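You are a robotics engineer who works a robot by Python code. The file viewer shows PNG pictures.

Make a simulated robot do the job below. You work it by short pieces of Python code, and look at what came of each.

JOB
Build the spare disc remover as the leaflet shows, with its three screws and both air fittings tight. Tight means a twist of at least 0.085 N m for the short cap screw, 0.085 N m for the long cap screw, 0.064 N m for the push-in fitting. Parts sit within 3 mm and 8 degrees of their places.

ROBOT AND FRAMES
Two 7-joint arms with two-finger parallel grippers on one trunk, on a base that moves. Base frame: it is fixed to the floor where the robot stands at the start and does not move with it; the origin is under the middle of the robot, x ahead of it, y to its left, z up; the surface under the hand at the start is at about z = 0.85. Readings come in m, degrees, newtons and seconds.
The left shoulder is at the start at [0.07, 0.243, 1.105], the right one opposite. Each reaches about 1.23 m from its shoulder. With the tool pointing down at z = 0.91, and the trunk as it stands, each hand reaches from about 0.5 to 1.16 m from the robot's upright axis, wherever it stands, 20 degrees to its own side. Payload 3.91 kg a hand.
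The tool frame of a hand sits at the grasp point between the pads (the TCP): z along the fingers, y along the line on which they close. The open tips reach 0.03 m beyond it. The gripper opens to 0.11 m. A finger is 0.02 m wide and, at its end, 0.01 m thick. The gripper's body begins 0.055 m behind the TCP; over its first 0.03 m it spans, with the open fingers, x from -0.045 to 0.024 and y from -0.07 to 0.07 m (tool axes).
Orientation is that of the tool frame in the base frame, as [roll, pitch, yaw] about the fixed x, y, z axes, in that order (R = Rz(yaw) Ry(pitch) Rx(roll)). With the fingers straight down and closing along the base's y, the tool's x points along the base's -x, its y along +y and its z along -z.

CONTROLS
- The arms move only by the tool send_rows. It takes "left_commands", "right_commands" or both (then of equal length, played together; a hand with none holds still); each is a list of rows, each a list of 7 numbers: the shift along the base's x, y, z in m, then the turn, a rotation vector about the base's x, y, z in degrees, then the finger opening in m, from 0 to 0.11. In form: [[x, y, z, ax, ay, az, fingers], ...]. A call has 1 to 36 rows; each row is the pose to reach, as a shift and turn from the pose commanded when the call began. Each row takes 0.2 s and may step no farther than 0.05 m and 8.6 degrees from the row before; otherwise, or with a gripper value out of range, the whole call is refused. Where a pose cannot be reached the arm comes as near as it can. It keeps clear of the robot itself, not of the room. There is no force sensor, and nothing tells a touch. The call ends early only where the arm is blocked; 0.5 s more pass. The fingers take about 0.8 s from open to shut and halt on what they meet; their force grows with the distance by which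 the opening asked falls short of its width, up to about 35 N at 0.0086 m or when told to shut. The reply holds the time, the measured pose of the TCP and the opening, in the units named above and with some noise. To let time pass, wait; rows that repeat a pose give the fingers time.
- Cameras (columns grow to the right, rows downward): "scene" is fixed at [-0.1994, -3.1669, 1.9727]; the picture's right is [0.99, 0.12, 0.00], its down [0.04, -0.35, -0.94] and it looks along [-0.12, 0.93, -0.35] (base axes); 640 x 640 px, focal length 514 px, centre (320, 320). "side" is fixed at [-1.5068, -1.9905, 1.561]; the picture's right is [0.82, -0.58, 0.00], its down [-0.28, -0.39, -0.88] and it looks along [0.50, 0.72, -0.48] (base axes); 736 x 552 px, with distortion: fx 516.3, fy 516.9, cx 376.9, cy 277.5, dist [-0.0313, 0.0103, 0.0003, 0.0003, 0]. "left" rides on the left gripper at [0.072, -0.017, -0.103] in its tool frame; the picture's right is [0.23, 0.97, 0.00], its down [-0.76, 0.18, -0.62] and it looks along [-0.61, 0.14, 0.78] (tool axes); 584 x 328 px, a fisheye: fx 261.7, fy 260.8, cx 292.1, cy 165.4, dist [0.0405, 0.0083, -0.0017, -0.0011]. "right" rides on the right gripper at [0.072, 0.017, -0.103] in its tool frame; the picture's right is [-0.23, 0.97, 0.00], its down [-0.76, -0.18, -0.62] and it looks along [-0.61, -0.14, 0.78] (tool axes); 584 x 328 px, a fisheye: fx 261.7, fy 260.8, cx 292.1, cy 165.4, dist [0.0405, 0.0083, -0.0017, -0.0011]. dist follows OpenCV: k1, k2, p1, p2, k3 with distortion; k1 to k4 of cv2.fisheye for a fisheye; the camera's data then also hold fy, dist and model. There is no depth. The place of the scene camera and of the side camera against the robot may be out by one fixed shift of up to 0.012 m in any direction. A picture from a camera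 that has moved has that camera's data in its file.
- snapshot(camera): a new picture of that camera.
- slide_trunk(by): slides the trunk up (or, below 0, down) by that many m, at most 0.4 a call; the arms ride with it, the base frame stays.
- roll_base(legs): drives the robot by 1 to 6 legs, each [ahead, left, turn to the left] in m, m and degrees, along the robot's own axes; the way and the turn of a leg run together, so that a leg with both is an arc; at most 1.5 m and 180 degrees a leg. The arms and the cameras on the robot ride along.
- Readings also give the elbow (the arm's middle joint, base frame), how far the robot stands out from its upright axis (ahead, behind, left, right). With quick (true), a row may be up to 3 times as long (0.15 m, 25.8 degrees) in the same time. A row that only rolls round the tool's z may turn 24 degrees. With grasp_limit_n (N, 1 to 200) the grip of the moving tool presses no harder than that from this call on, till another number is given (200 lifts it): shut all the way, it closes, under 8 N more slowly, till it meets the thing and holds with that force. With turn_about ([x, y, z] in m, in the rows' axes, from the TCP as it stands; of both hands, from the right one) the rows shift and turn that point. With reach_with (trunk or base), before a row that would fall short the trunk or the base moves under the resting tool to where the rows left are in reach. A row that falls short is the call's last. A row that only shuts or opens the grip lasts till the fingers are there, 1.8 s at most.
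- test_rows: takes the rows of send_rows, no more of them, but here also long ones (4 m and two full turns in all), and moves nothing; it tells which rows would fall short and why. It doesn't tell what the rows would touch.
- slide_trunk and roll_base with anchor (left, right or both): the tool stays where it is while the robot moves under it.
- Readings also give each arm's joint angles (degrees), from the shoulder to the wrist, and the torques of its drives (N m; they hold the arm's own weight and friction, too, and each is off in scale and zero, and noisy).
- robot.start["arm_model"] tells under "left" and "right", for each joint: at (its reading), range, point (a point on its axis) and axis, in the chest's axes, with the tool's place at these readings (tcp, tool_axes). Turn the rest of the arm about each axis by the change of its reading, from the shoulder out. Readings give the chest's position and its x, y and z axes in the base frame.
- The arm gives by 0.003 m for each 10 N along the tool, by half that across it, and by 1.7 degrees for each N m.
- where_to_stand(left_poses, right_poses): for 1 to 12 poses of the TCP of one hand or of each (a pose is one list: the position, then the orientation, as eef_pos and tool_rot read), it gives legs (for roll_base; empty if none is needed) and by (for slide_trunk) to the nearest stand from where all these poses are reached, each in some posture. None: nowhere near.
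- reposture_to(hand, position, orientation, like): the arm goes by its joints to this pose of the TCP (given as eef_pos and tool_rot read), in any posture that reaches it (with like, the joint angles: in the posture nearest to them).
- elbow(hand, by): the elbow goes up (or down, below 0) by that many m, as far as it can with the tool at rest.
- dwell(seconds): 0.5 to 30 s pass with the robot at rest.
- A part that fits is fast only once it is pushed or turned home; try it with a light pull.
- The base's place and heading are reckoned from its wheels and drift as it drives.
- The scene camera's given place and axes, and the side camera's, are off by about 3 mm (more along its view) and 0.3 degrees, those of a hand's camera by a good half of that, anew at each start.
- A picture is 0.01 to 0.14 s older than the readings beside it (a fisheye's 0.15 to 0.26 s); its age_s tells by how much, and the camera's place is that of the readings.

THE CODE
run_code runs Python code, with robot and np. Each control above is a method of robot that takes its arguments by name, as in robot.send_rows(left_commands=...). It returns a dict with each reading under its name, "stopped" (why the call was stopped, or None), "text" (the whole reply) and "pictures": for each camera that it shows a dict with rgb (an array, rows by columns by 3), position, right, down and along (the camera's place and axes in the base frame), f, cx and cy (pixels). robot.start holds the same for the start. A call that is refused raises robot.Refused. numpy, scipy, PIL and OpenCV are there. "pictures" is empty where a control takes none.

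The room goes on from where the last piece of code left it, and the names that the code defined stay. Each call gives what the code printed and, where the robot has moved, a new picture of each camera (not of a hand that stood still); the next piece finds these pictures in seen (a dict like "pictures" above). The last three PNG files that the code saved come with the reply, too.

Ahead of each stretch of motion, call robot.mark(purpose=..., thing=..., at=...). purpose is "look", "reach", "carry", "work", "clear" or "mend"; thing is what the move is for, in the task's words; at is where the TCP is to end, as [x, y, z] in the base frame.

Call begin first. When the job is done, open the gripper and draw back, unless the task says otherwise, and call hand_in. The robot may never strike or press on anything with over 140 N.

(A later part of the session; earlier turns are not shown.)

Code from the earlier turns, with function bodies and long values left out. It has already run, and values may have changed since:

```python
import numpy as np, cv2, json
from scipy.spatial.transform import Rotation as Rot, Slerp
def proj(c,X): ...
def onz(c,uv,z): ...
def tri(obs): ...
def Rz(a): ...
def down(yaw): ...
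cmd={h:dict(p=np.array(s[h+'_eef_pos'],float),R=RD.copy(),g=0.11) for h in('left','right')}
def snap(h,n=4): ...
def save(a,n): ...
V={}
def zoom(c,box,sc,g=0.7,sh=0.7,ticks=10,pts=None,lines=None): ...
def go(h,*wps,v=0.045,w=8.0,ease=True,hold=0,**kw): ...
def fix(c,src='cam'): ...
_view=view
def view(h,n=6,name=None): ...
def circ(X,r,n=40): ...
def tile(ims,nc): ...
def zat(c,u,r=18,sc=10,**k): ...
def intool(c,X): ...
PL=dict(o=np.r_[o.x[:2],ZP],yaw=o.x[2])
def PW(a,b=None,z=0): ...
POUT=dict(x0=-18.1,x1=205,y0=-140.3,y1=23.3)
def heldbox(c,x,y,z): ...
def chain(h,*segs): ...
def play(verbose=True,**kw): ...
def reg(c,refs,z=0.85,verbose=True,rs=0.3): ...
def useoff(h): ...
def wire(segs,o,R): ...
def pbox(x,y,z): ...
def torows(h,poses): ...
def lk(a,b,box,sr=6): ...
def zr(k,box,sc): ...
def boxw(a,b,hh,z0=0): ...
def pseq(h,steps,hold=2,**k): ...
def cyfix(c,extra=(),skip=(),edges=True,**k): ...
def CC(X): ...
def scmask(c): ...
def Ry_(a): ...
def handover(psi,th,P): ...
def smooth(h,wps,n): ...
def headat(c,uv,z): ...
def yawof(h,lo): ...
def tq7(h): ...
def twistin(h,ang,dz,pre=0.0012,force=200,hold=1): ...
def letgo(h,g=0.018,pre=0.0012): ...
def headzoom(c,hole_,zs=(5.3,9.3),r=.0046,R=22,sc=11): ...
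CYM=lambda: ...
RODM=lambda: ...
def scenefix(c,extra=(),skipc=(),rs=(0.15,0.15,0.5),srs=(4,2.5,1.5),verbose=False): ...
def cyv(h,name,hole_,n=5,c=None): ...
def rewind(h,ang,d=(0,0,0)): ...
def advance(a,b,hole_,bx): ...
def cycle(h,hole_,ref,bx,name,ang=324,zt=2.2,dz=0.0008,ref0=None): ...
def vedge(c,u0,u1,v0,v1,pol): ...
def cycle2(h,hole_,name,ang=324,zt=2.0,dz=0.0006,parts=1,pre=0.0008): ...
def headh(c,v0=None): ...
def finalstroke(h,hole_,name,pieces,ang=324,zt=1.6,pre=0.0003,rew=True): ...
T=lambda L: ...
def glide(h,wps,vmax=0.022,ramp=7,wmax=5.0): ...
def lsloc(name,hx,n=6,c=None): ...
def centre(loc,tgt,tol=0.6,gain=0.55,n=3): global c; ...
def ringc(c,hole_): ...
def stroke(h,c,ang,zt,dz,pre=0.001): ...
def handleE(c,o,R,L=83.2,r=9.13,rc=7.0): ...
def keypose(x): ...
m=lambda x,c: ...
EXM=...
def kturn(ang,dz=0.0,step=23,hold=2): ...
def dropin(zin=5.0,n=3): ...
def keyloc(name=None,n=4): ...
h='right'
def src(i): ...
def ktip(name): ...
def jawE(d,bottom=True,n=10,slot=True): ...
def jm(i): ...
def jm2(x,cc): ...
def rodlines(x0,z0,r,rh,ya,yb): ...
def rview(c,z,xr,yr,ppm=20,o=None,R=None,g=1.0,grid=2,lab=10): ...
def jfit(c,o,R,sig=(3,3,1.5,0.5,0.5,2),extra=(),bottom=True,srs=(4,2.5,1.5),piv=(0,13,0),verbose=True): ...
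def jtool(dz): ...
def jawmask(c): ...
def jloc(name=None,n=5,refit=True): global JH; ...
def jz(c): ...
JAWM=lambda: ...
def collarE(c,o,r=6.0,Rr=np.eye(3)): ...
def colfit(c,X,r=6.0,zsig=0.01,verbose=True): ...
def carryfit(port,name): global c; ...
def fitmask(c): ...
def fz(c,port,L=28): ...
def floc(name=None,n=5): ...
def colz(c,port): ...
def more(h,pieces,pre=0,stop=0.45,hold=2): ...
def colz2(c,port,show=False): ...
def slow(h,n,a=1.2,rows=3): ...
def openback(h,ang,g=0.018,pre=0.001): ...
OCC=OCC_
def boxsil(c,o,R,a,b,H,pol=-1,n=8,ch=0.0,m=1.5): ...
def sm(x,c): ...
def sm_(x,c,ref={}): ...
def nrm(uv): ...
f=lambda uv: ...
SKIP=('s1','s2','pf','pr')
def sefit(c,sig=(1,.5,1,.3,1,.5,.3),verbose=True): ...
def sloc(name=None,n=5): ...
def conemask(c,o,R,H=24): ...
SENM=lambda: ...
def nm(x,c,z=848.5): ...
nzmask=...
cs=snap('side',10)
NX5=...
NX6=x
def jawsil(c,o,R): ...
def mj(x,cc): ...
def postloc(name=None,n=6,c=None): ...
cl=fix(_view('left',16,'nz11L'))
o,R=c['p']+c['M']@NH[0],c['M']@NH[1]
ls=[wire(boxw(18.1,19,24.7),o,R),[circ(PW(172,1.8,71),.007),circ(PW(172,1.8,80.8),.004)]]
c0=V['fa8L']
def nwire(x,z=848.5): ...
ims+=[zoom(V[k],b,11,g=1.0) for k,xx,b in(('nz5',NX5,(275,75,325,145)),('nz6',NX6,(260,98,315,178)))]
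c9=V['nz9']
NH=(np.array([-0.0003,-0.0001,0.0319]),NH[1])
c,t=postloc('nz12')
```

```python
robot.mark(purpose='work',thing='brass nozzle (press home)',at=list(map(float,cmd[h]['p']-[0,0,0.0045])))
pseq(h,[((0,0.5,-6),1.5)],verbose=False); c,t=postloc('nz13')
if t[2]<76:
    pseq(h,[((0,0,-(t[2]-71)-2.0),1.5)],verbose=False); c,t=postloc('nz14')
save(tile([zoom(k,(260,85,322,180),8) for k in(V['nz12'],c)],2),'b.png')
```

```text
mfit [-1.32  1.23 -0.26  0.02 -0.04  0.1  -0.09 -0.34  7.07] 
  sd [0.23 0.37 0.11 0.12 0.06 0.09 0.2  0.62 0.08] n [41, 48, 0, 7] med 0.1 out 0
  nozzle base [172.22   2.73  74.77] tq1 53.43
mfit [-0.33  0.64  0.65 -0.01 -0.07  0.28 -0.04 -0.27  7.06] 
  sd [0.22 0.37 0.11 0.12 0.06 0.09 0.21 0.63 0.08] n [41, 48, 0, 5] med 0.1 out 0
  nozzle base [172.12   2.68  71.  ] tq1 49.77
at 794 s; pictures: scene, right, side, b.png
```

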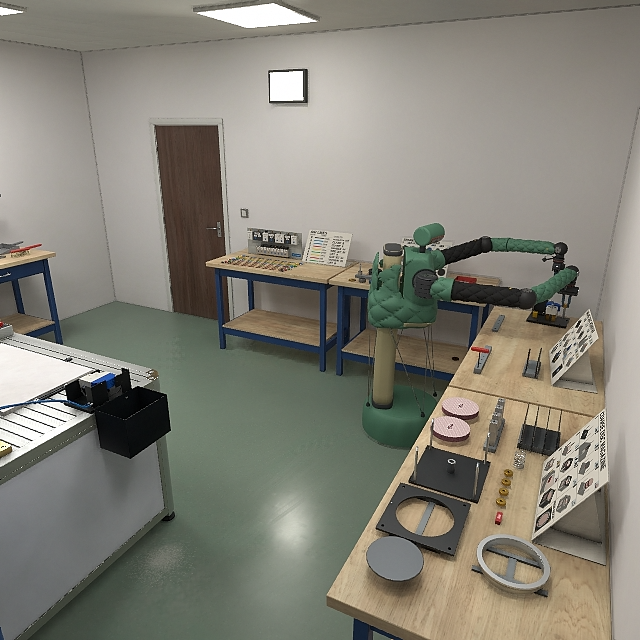

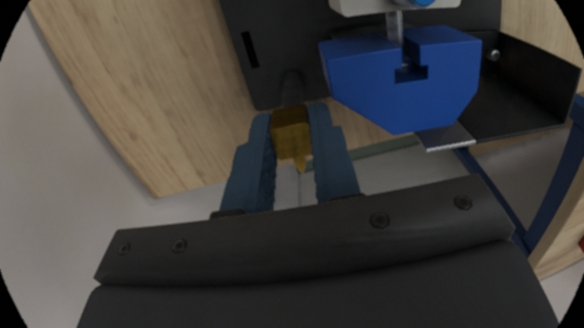

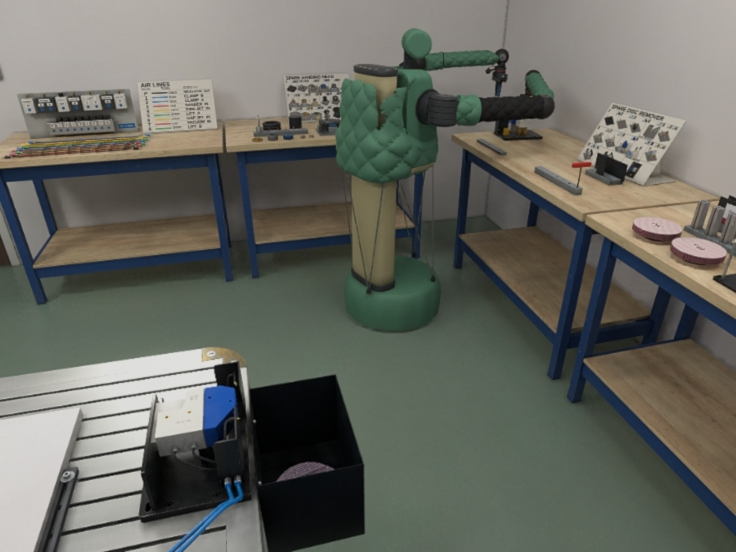

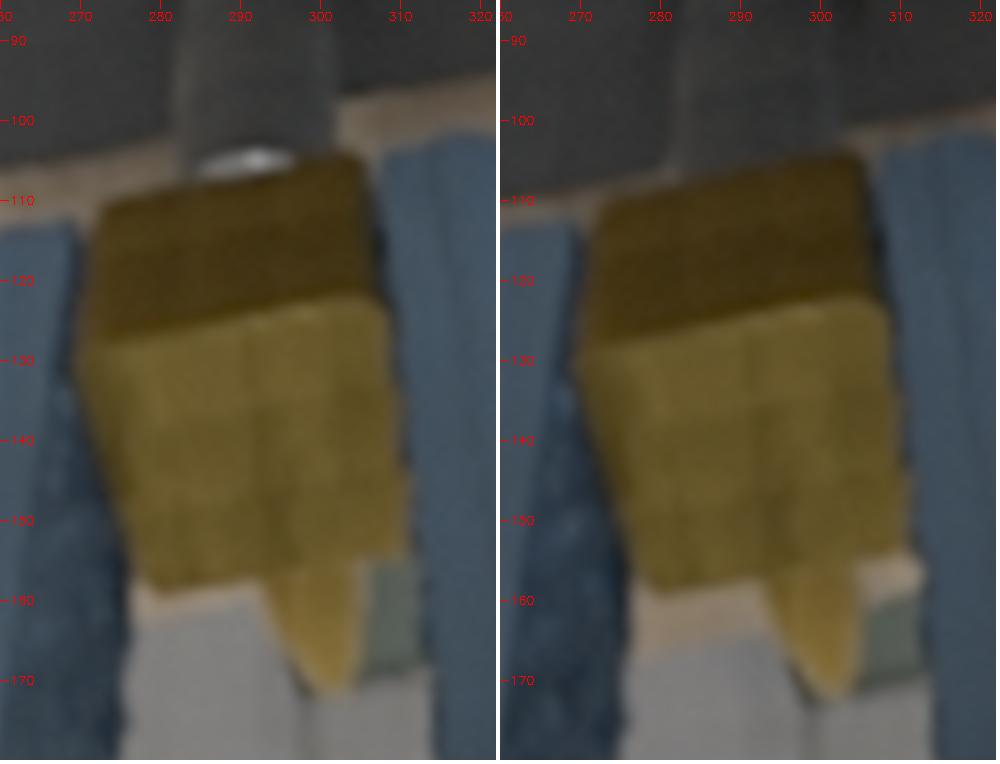

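```python
pseq(h,[((0,0,-3),1.5)],verbose=False); c,t=postloc('nz15'); print(lk(V['nz14'],c,(276,112,304,150)))
print('yaw',np.degrees(Rot.from_matrix(c['M']@down(PL['yaw']+90).T).as_rotvec()))
# guards: stored views
G0=np.array([0.58,-0.77,0.90]); L=[]
for k,cc in V.items():
    if 'position' not in cc: continue
    u=proj(cc,G0)[0]; d=np.linalg.norm(cc['position']-G0)
    if 15<u[0]<570 and 14<u[1]<200 and (G0-cc['position'])@cc['along']>0.02: L.append((round(d,3),k,np.round(u).tolist(),cc.get('reg')))
L.sort(); print(L[:30])
```

```text
mfit [-0.35  0.64  0.66 -0.02 -0.07  0.26  0.14 -0.12  7.02] 
  sd [0.22 0.37 0.11 0.11 0.06 0.09 0.22 0.63 0.08] n [41, 48, 0, 4] med 0.1 out 0
  nozzle base [171.96   2.5   71.  ] tq1 45.04
(array([0.056 , 0.0428]), np.float32(0.99563354))
yaw [ 0.0221 -0.1387  0.082 ]
[(np.float64(0.329), 'r1', [208.0, 80.0], None), (np.float64(0.396), 'k4', [169.0, 174.0], None), (np.float64(0.407), 'k1', [150.0, 199.0], True)]
at 795 s; pictures: scene, side
```

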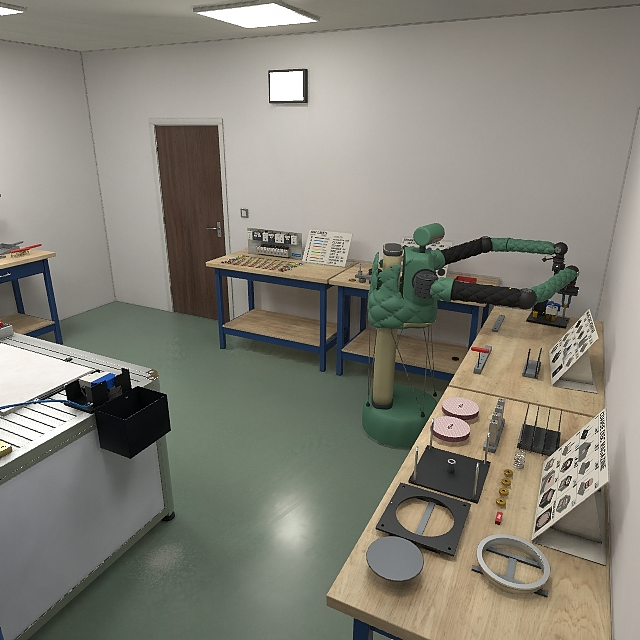

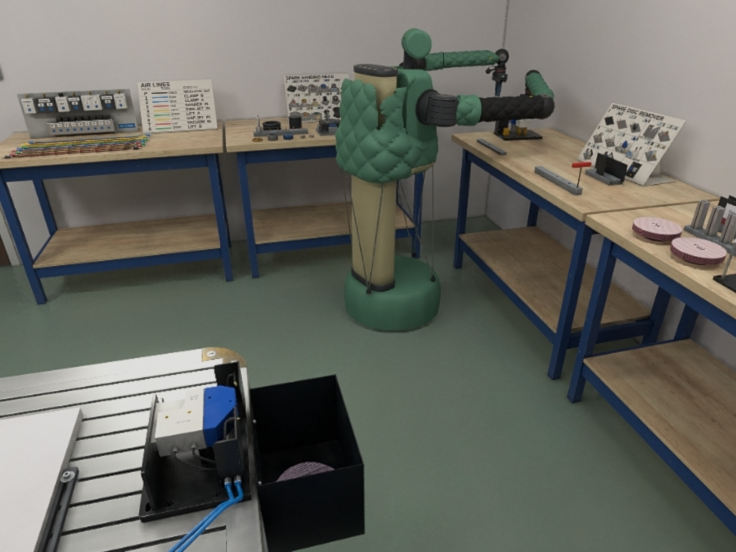

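```python
save(tile([zoom(V['r1'],(90,0,330,150),4.5,g=0.5),zoom(V['k4'],(60,110,260,260),4.5,g=0.5)],1),'a.png')
save(tile([zoom(V['se1'],(0,110,220,290),3,g=0.5),zoom(V['kd1'],(0,110,220,290),3,g=0.5),zoom(cs,(560,130,660,200),7,g=0.5),zoom(snap('scene',10),(495,320,585,400),6,g=0.5)],2),'b.png')
save(tile([zr('l3',(380,20,475,130),6),zr('l3',(220,10,345,115),6),zr('l2',(530,0,584,35),10),zr('l1',(440,0,520,35),8)],2),'c.png')
```

```text
at 795 s; pictures: a.png, b.png, c.png
```

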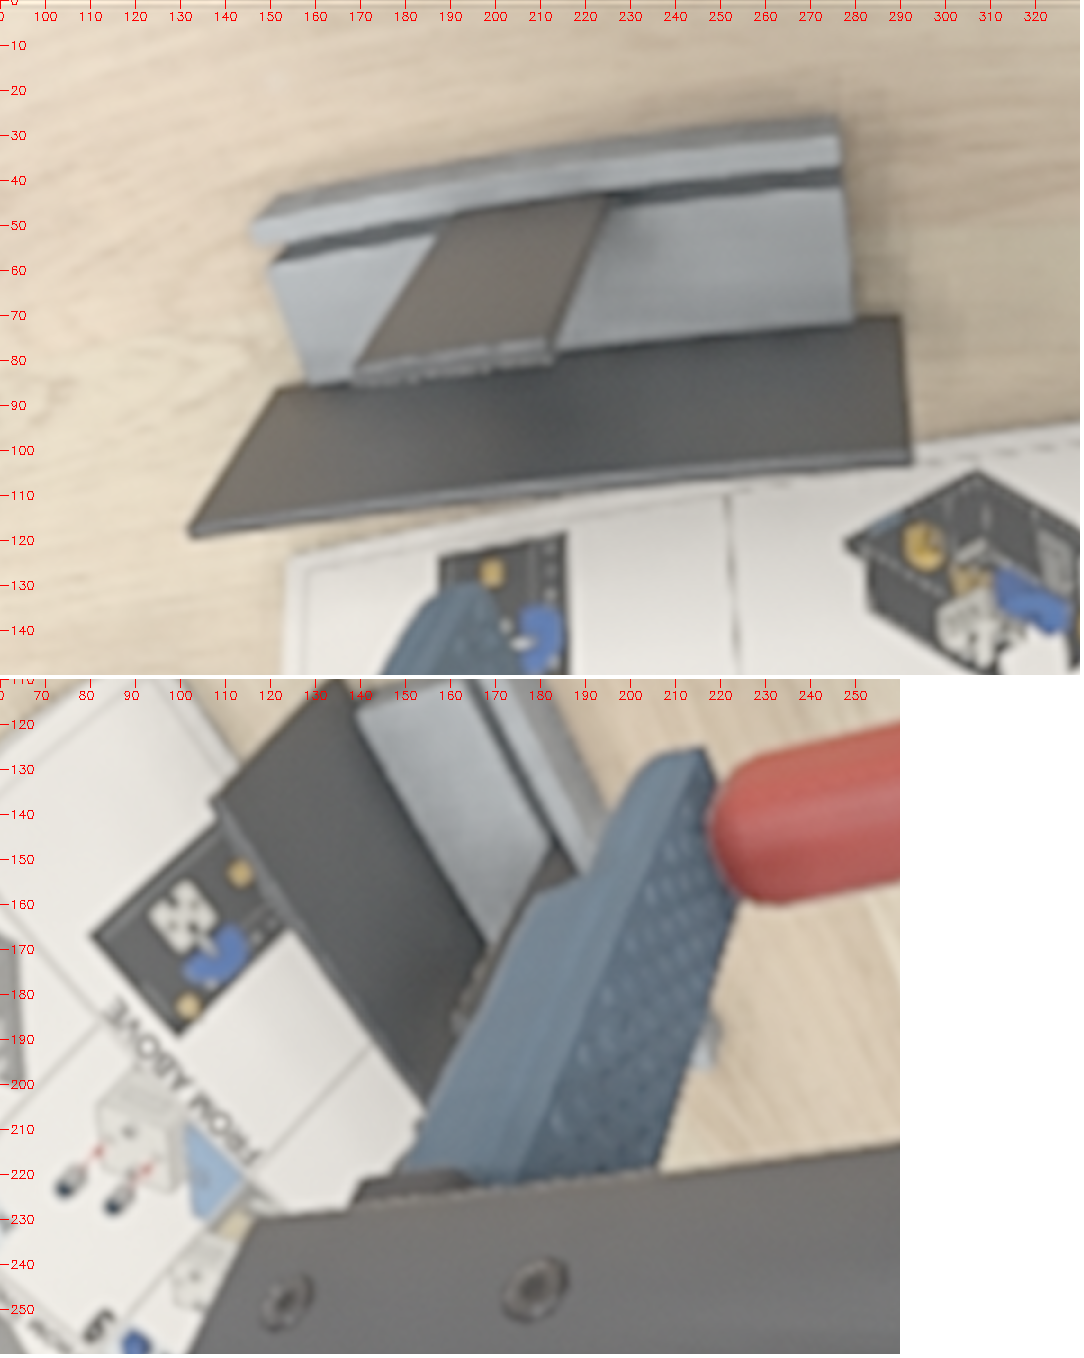

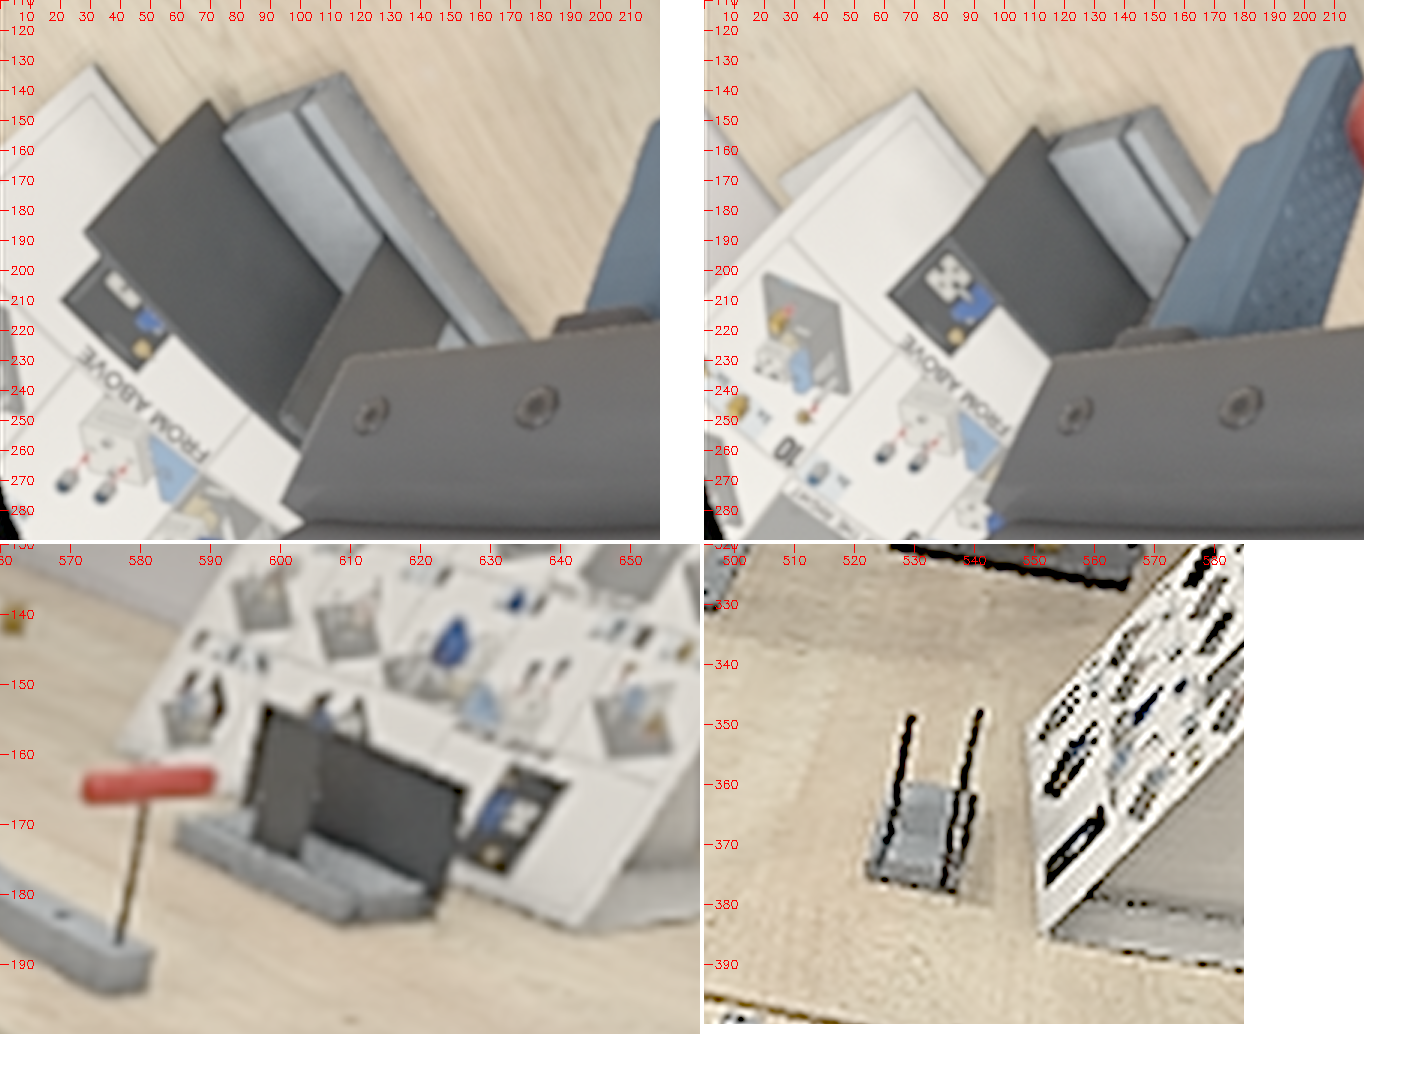

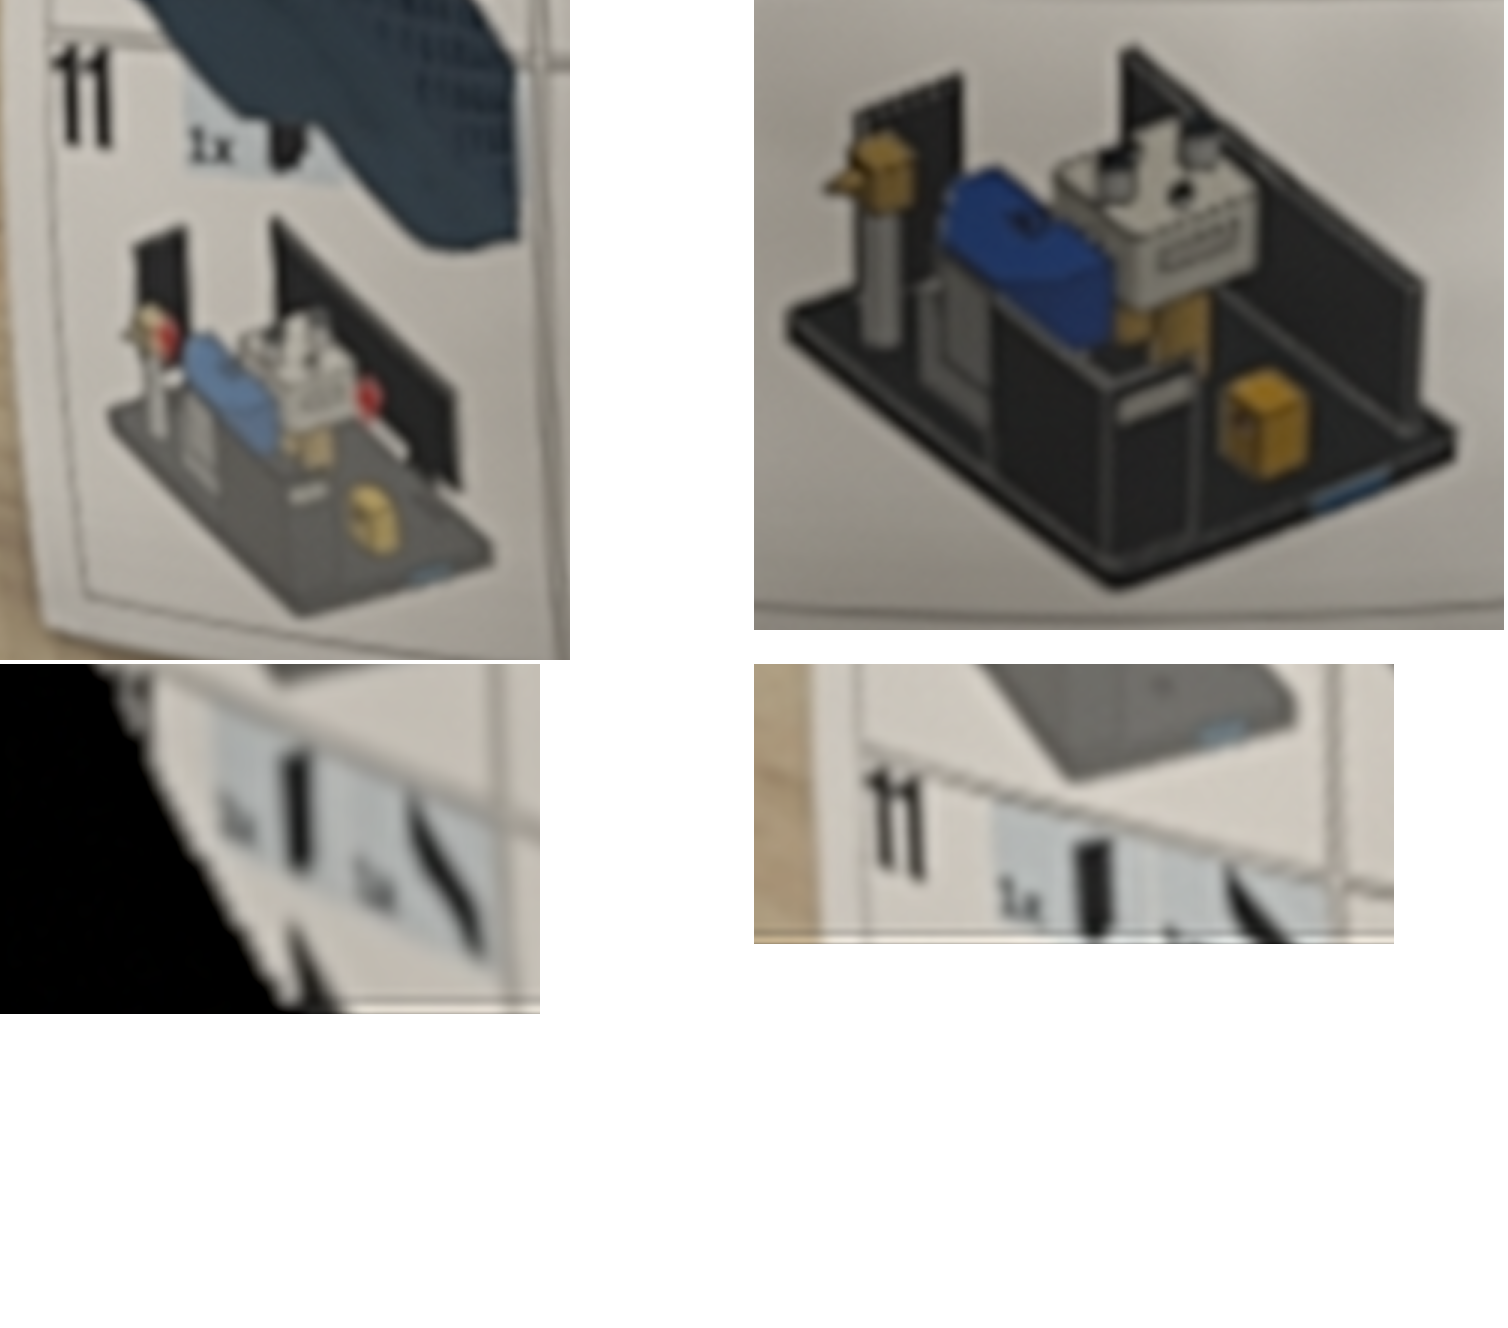

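```python
for k in('r1','k4'): print(k,V[k].get('reg'),'raw' in V[k])
reg(V['k4'],[V['k1'],V['k3']],0.85); reg(V['r1'],[V['k1'],V['rackB1'],V['se1']],0.85)
A,e=tri([(V['r1'],(132,117.7)),(V['se1'],(28.7,188)),(V['kd1'],(81,188.3)),(V['k4'],(107.3,137.5))]); print('large -y top',A,e)
B=onz(V['r1'],(292.7,101.7),A[2])[0]; print('large +y top',B,np.linalg.norm(B-A),np.degrees(np.arctan2(*(B-A)[1::-1])))
C,e=tri([(V['r1'],(168.3,84)),(V['se1'],(93.3,249.5)),(V['k4'],(161,186.5))]); print('small -y top',C,e)
D=onz(V['r1'],(213,79.3),C[2])[0]; print('small +y top',D,np.linalg.norm(D-C),np.degrees(np.arctan2(*(D-C)[1::-1])))
Rk_,e=tri([(V['r1'],(149.7,58.5)),(V['se1'],(101.5,147.5)),(V['kd1'],(141,156.5))]); print('rack mid corner',Rk_,e)
Lb,e=tri([(V['r1'],(151.5,86)),(V['se1'],(69.5,143)),(V['kd1'],(110,152))]); print('large bottom corner',Lb,e)
print('small at rack top',onz(V['r1'],[(188,50),(226,43.5)],Rk_[2]))
print(CC(np.array([0.61,-0.94,0.85])), POUT)
```

```text
r1 None True
k4 None True
reg [-2.11  2.4  -1.36  0.05  0.03 -0.01] sd [0.08 0.09 0.08] n 236 rms 0.74 tool [ 0.3433 -0.8018  1.0669] true-raw [ -252.6 -1459.9  1168.1]
reg [ 0.69  0.34  0.41 -0.    0.13  0.  ] sd [0.14 0.1  0.12] n 185 rms 0.84 tool [ 0.5588 -0.6598  1.0907] true-raw [  -37.  -1317.8  1191.9]
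large -y top [ 0.5613 -0.8668  0.9394] [array([-0. ,  0.5]), array([ 0.1, -0.8]), array([0.1, 1. ]), array([ 0.3, -0.5])]
large +y top [ 0.6292 -0.682   0.9394] 0.1968892794981013 69.82536240199025
small -y top [ 0.5432 -0.7808  0.9567] [array([-0.1,  0.4]), array([ 0.2, -0.1]), array([0.2, 0. ])]
small +y top [ 0.5606 -0.7368  0.9567] 0.047276567995899035 68.42483879726697
rack mid corner [ 0.5232 -0.8354  0.8692] [array([ 0.7, -2. ]), array([-1.1,  0.3]), array([-1.1, -0. ])]
large bottom corner [ 0.5601 -0.867   0.8664] [array([0., 0.]), array([-0.3,  0.2]), array([ 0.3, -0.2])]
small at rack top [[ 0.5424 -0.7848  0.8692]
 [ 0.5583 -0.7373  0.8692]]
[ 144.1191 -917.0422  -99.647 ] {'x0': -18.1, 'x1': 209.65011714613152, 'y0': -143, 'y1': 23.5}
at 795 s; pictures: none, as the robot has not moved
```

```python
robot.mark(purpose='clear',thing='brass nozzle',at=list(map(float,cmd[h]['p']+[0,0,0.045])))
go(h,(cmd[h]['p']+[0,0,0.0095],None,None),v=0.005,ease=False,hold=0,verbose=False); go(h,(None,None,0.026),hold=1,verbose=False)
NOZM=lambda: pbox((160.5,183.5),(-9.5,32),(70,94)); OCC.append(NOZM())
GS=(C+D)/2; GY=69.9; hov=GS+[0,0,0.048]
useoff(h); p=cmd[h]['p'].copy()
robot.mark(purpose='reach',thing='small guard',at=list(map(float,GS)))
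psA=chain(h,([(p+[0,0,0.02],None,None)],dict(v=0.01,ease=False))); sv=dict(cmd[h]); cmd[h]=dict(p=psA[-1][0],R=psA[-1][1],g=psA[-1][2])
ps=glide(h,[(p+[0,0,0.05],None,None),((0.70,-0.36,1.04),down(68),0.03),(hov+[0.01,0.05,0.02],down(GY),None),(hov,None,None)],0.046,4,wmax=8); cmd[h]=sv; ps=psA+ps
r=robot.test_rows(right_commands=torows(h,ps)); print(r['text'][:300],len(ps))
if 'every row' in r['text']:
    play(right=ps+[ps[-1]]*2)
    c=view('right',8,'gs1'); reg(c,[V['k1'],V['se1'],V['r1'],V['k4']],0.85)
    save(zoom(c,(180,0,400,200),5,g=0.5,lines=[wire(boxw(49,5,0,-90),GS,Rz(GY)),wire(boxw(198,5,0,-73),(A+B)/2,Rz(GY))]),'a.png')
```

```text
every row is in reach 27
right pos [ 0.5514 -0.7584  1.0043] err mm [-0.5  0.4 -0.4] rot err [-0.  -0.1 -0.1] open 0.0294 q [77.5, 96.4, -68.7, 103.5, 93.3, -97.8, -62.2] t 802.9
cam-tool [ 0.5522 -0.7585  1.0031] vs reading mm [ 0.8 -0.1 -1.2] vs cmd [ 0.3  0.3 -1.6] rot [ 0.16 -0.11 -0.17]
reg [-0.91  1.01 -1.08 -0.04 -0.1   0.1 ] sd [0.16 0.32 0.29] n 83 rms 0.93 tool [ 0.5514 -0.7574  1.002 ] true-raw [ 359.9 -657.  1057.1]
at 803 s; pictures: scene, right, side, a.png
```

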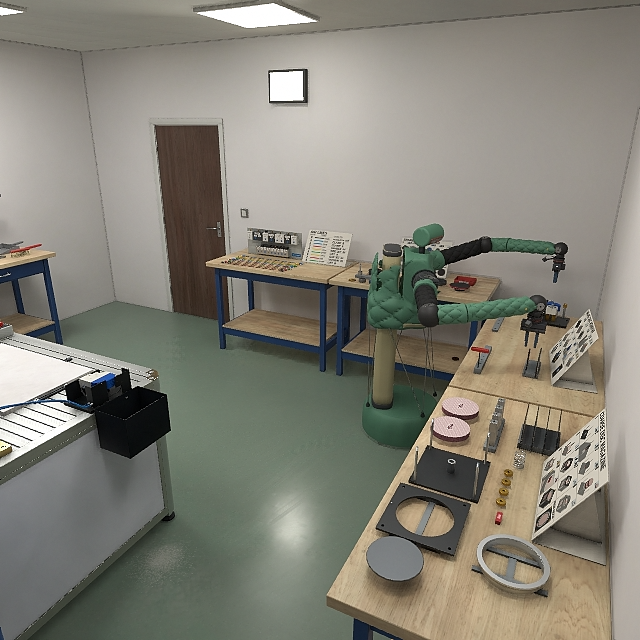

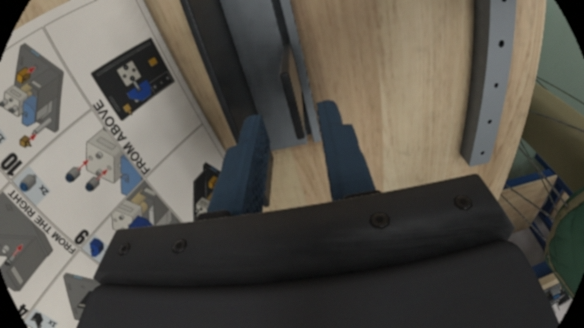

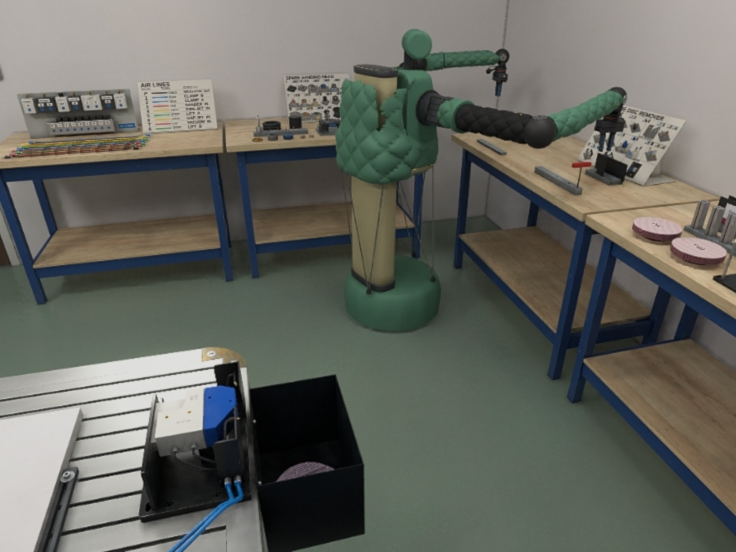

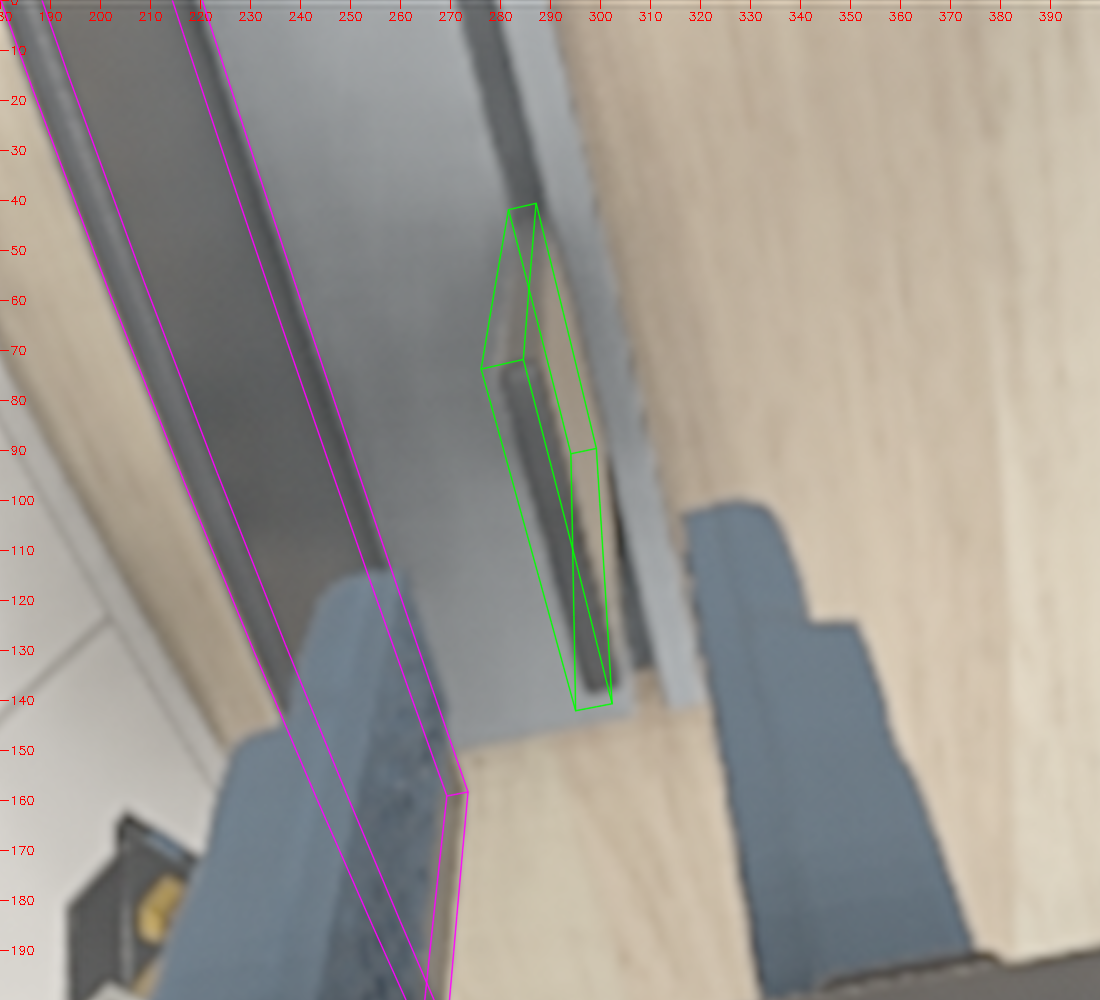

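```python
c=V['gs1']
save(tile([zoom(c,(270,35,315,145),9,g=0.5),zoom(V['r1'],(160,35,235,95),9,g=0.6)],2),'a.png')
P1,e=tri([(c,(283.8,73)),(V['r1'],(168.3,83.7))]); print(P1,e)
P2,e=tri([(c,(300.5,138)),(V['r1'],(213,79.3))]); print(P2,e, np.linalg.norm(P2-P1))
for z in(0.954,0.957):
    Q=onz(c,[(280,74.3),(287.5,71.9),(297.3,138.5),(303.7,137.3)],z); print(z,np.round([intool(c,q) for q in Q],4).tolist())
```

```text
[ 0.5424 -0.7804  0.9562] [array([-0.5,  0.4]), array([-0.2, -0.3])]
[ 0.5594 -0.7368  0.9563] [array([-1.5,  1.3]), array([-0.7, -1.2])] 0.046724456312760156
0.954 [[0.024, -0.0016, 0.0479], [0.0244, 0.003, 0.0479], [-0.0226, -0.0015, 0.0481], [-0.0226, 0.0029, 0.0481]]
0.957 [[0.0249, -0.0013, 0.0449], [0.0253, 0.0033, 0.0449], [-0.0207, -0.0012, 0.0451], [-0.0207, 0.0031, 0.0451]]
at 803 s; pictures: a.png
```

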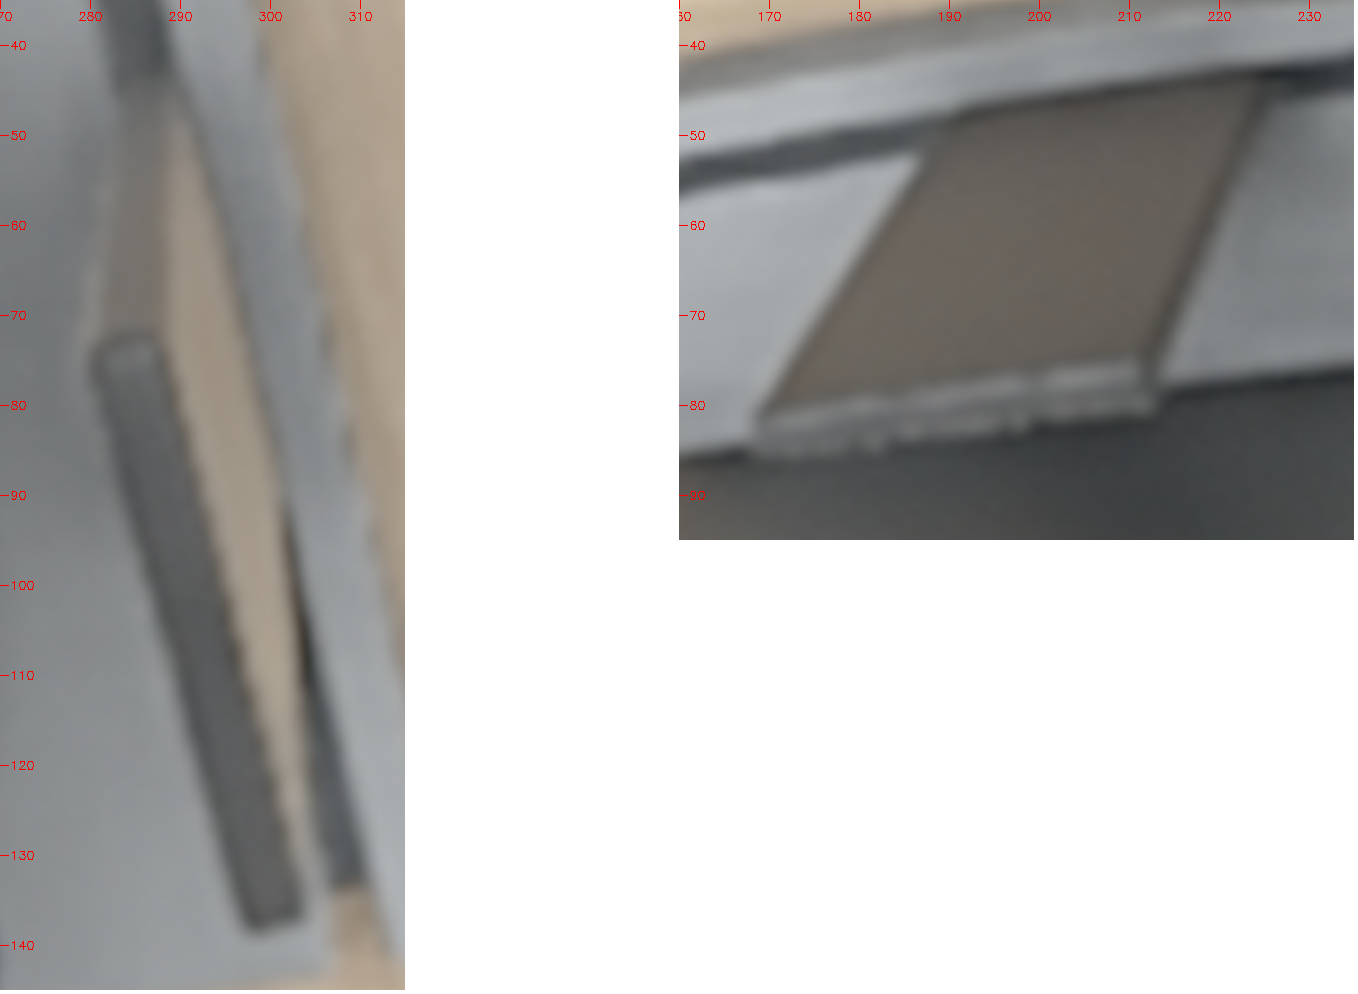

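```python
Q=onz(c,[(280,74.3),(287.5,71.9),(297.3,138.5),(303.7,137.3)],0.9558); GS=Q.mean(0); print(GS)
g=GS+[0,0,-0.002]
ps=smooth(h,[(g+[0,0,0.03],None,0.022),(g,None,0.02)],7); play(right=ps+[ps[-1]]*2)
c=view('right',6,'gs2'); reg(c,[V['gs1']],0.85); e=intool(c,GS); print('top in tool',e*1e3)
if abs(e[0])>0.002 or abs(e[1])>0.0007:
    go(h,(cmd[h]['p']+c['M']@(e*[0.5,0.65,0]),None,0.014),ease=False,hold=1,verbose=False)
go(h,(None,None,0.0),hold=2,grasp_limit_n=200)
c=view('right',8,'gs3'); reg(c,[V['gs1'],V['gs2']],0.85); print('top in tool',intool(c,GS)*1e3)
save(tile([zoom(V[k],(255,45,325,205),6,g=0.5,lines=[wire(boxw(48,5,0,-90),GS,Rz(GY))]) for k in('gs2','gs3')]+[zoom(c,(255,45,325,205),6,g=0.5)],3),'a.png')
```

```text
[ 0.5501 -0.7586  0.9558]
right pos [ 0.5488 -0.7599  0.9543] err mm [-1.3 -1.3  0.5] rot err [-0.2  0.1 -0.2] open 0.0197 q [74.3, 97.3, -71.4, 104.3, 92.2, -92.1, -62.3] t 804.8
cam-tool [ 0.5495 -0.759   0.9546] vs reading mm [0.7 0.9 0.3] vs cmd [-0.7 -0.4  0.8] rot [-0.17  0.14 -0.2 ]
reg [-1.1   1.55 -0.85 -0.18 -0.13  0.14] sd [0.19 0.15 0.2 ] n 68 rms 0.73 tool [ 0.5485 -0.7577  0.9537] true-raw [ 358.8 -657.3 1059.7]
top in tool [ 0.3282 -1.911  -2.1313]
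right pos [ 0.552  -0.7596  0.953 ] err mm [ 0.7 -0.4 -0.8] rot err [-0.1  0.3 -0.2] open 0.0055 q [74.2, 97.0, -71.3, 104.1, 92.3, -92.3, -62.3] t 806.3
cam-tool [ 0.5521 -0.7597  0.9535] vs reading mm [ 0.1 -0.1  0.5] vs cmd [ 0.8 -0.5 -0.3] rot [-0.11  0.16 -0.08]
reg [-1.21  2.57 -0.25 -0.14 -0.01  0.04] sd [0.12 0.1  0.13] n 133 rms 0.64 tool [ 0.5509 -0.7573  0.9531] true-raw [ 360.1 -656.4 1059.1]
top in tool [ 1.4658  0.2371 -2.71  ]
at 806 s; pictures: scene, right, side, a.png
```

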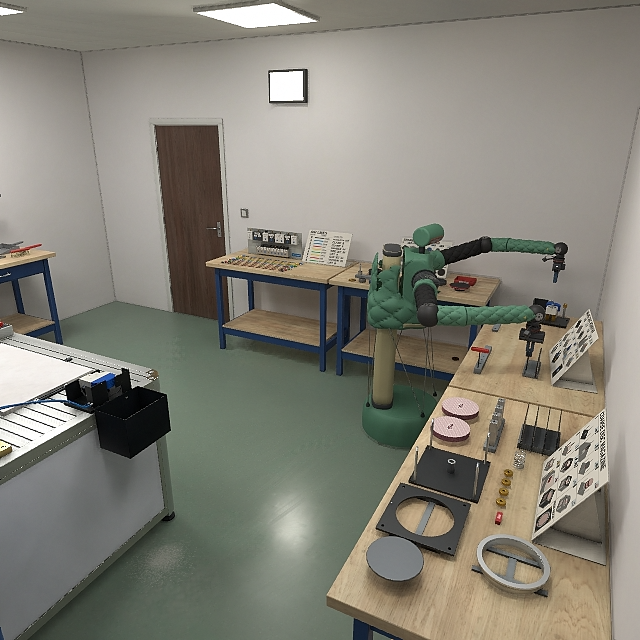

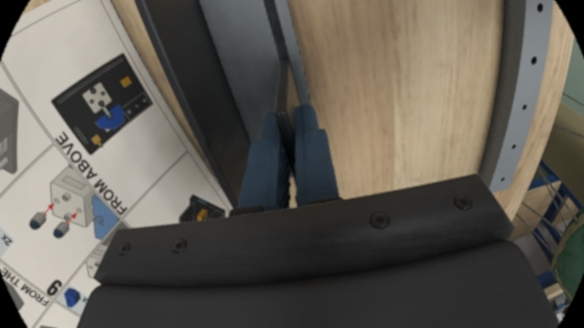

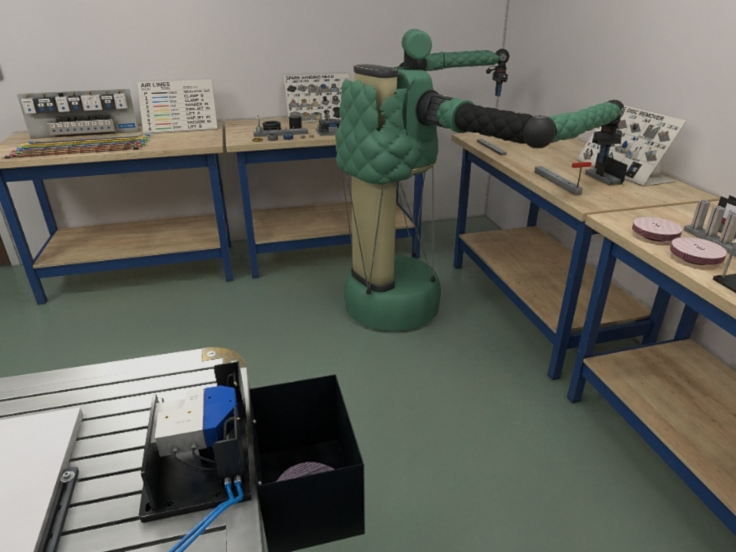

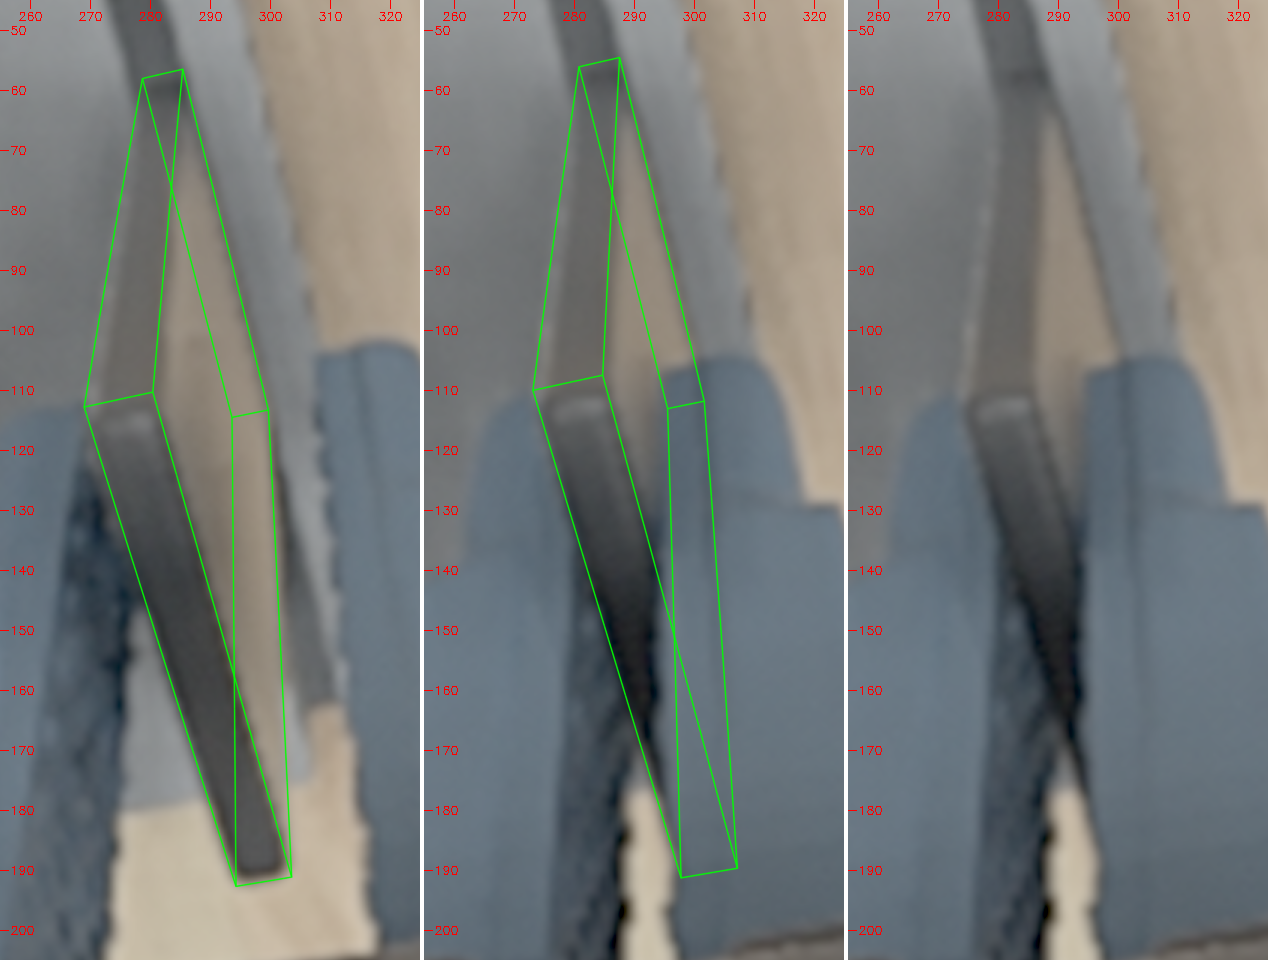

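```python
robot.mark(purpose='carry',thing='small guard',at=list(map(float,PW(198,-30,88))))
useoff(h); p=cmd[h]['p'].copy()
ps=glide(h,[(p+[0,0,0.026],None,None),(p+[-0.035,0.04,0.055],None,None)],0.012,4); print(len(ps)); play(right=ps+[ps[-1]]*2)
c=view('right',12,'gs4'); reg(c,[V['gs1'],V['gs2']],0.85)
GH=(np.array([0.0008,0,-0.0027]),np.diag([-1.,1,-1]))
def gw(c,L=48,H=88,T=10,tabs=(0,),GH_=None):
    G_=GH if GH_ is None else GH_; o,R=c['p']+c['M']@G_[0],c['M']@G_[1]
    return [wire(boxw(L,5,0,-H),o,R),sum([wire(boxw(29.5,5,-H,-H-T),o+R[:,0]*t_*1e-3,R) for t_ in tabs],[])]
save(tile([zoom(c,(265,45,315,135),11,g=0.7,lines=gw(c)),zoom(c,(265,45,315,135),11,g=0.7)],2),'a.png')
cs=snap('side',16); c2=snap('scene',16); save(tile([zat(cs,c['p']-[0,0,0.05],22,12),zat(c2,c['p']-[0,0,0.05],22,12)],2),'b.png')
```

```text
12
right pos [ 0.5156 -0.7196  1.0089] err mm [-0.7 -0.4  0.1] rot err [-0.1  0.3 -0.2] open 0.0055 q [75.8, 100.0, -67.0, 111.0, 95.3, -97.3, -58.0] t 809.2
cam-tool [ 0.5162 -0.7198  1.0082] vs reading mm [ 0.6 -0.2 -0.7] vs cmd [-0.  -0.6 -0.6] rot [-0.02  0.15 -0.19]
reg [-1.91  1.9  -0.3  -0.09 -0.06  0.12] sd [0.17 0.17 0.15] n 119 rms 0.72 tool [ 0.5143 -0.718   1.0078] true-raw [ 358.5 -657.1 1058.8]
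at 809 s; pictures: scene, right, side, a.png, b.png
```

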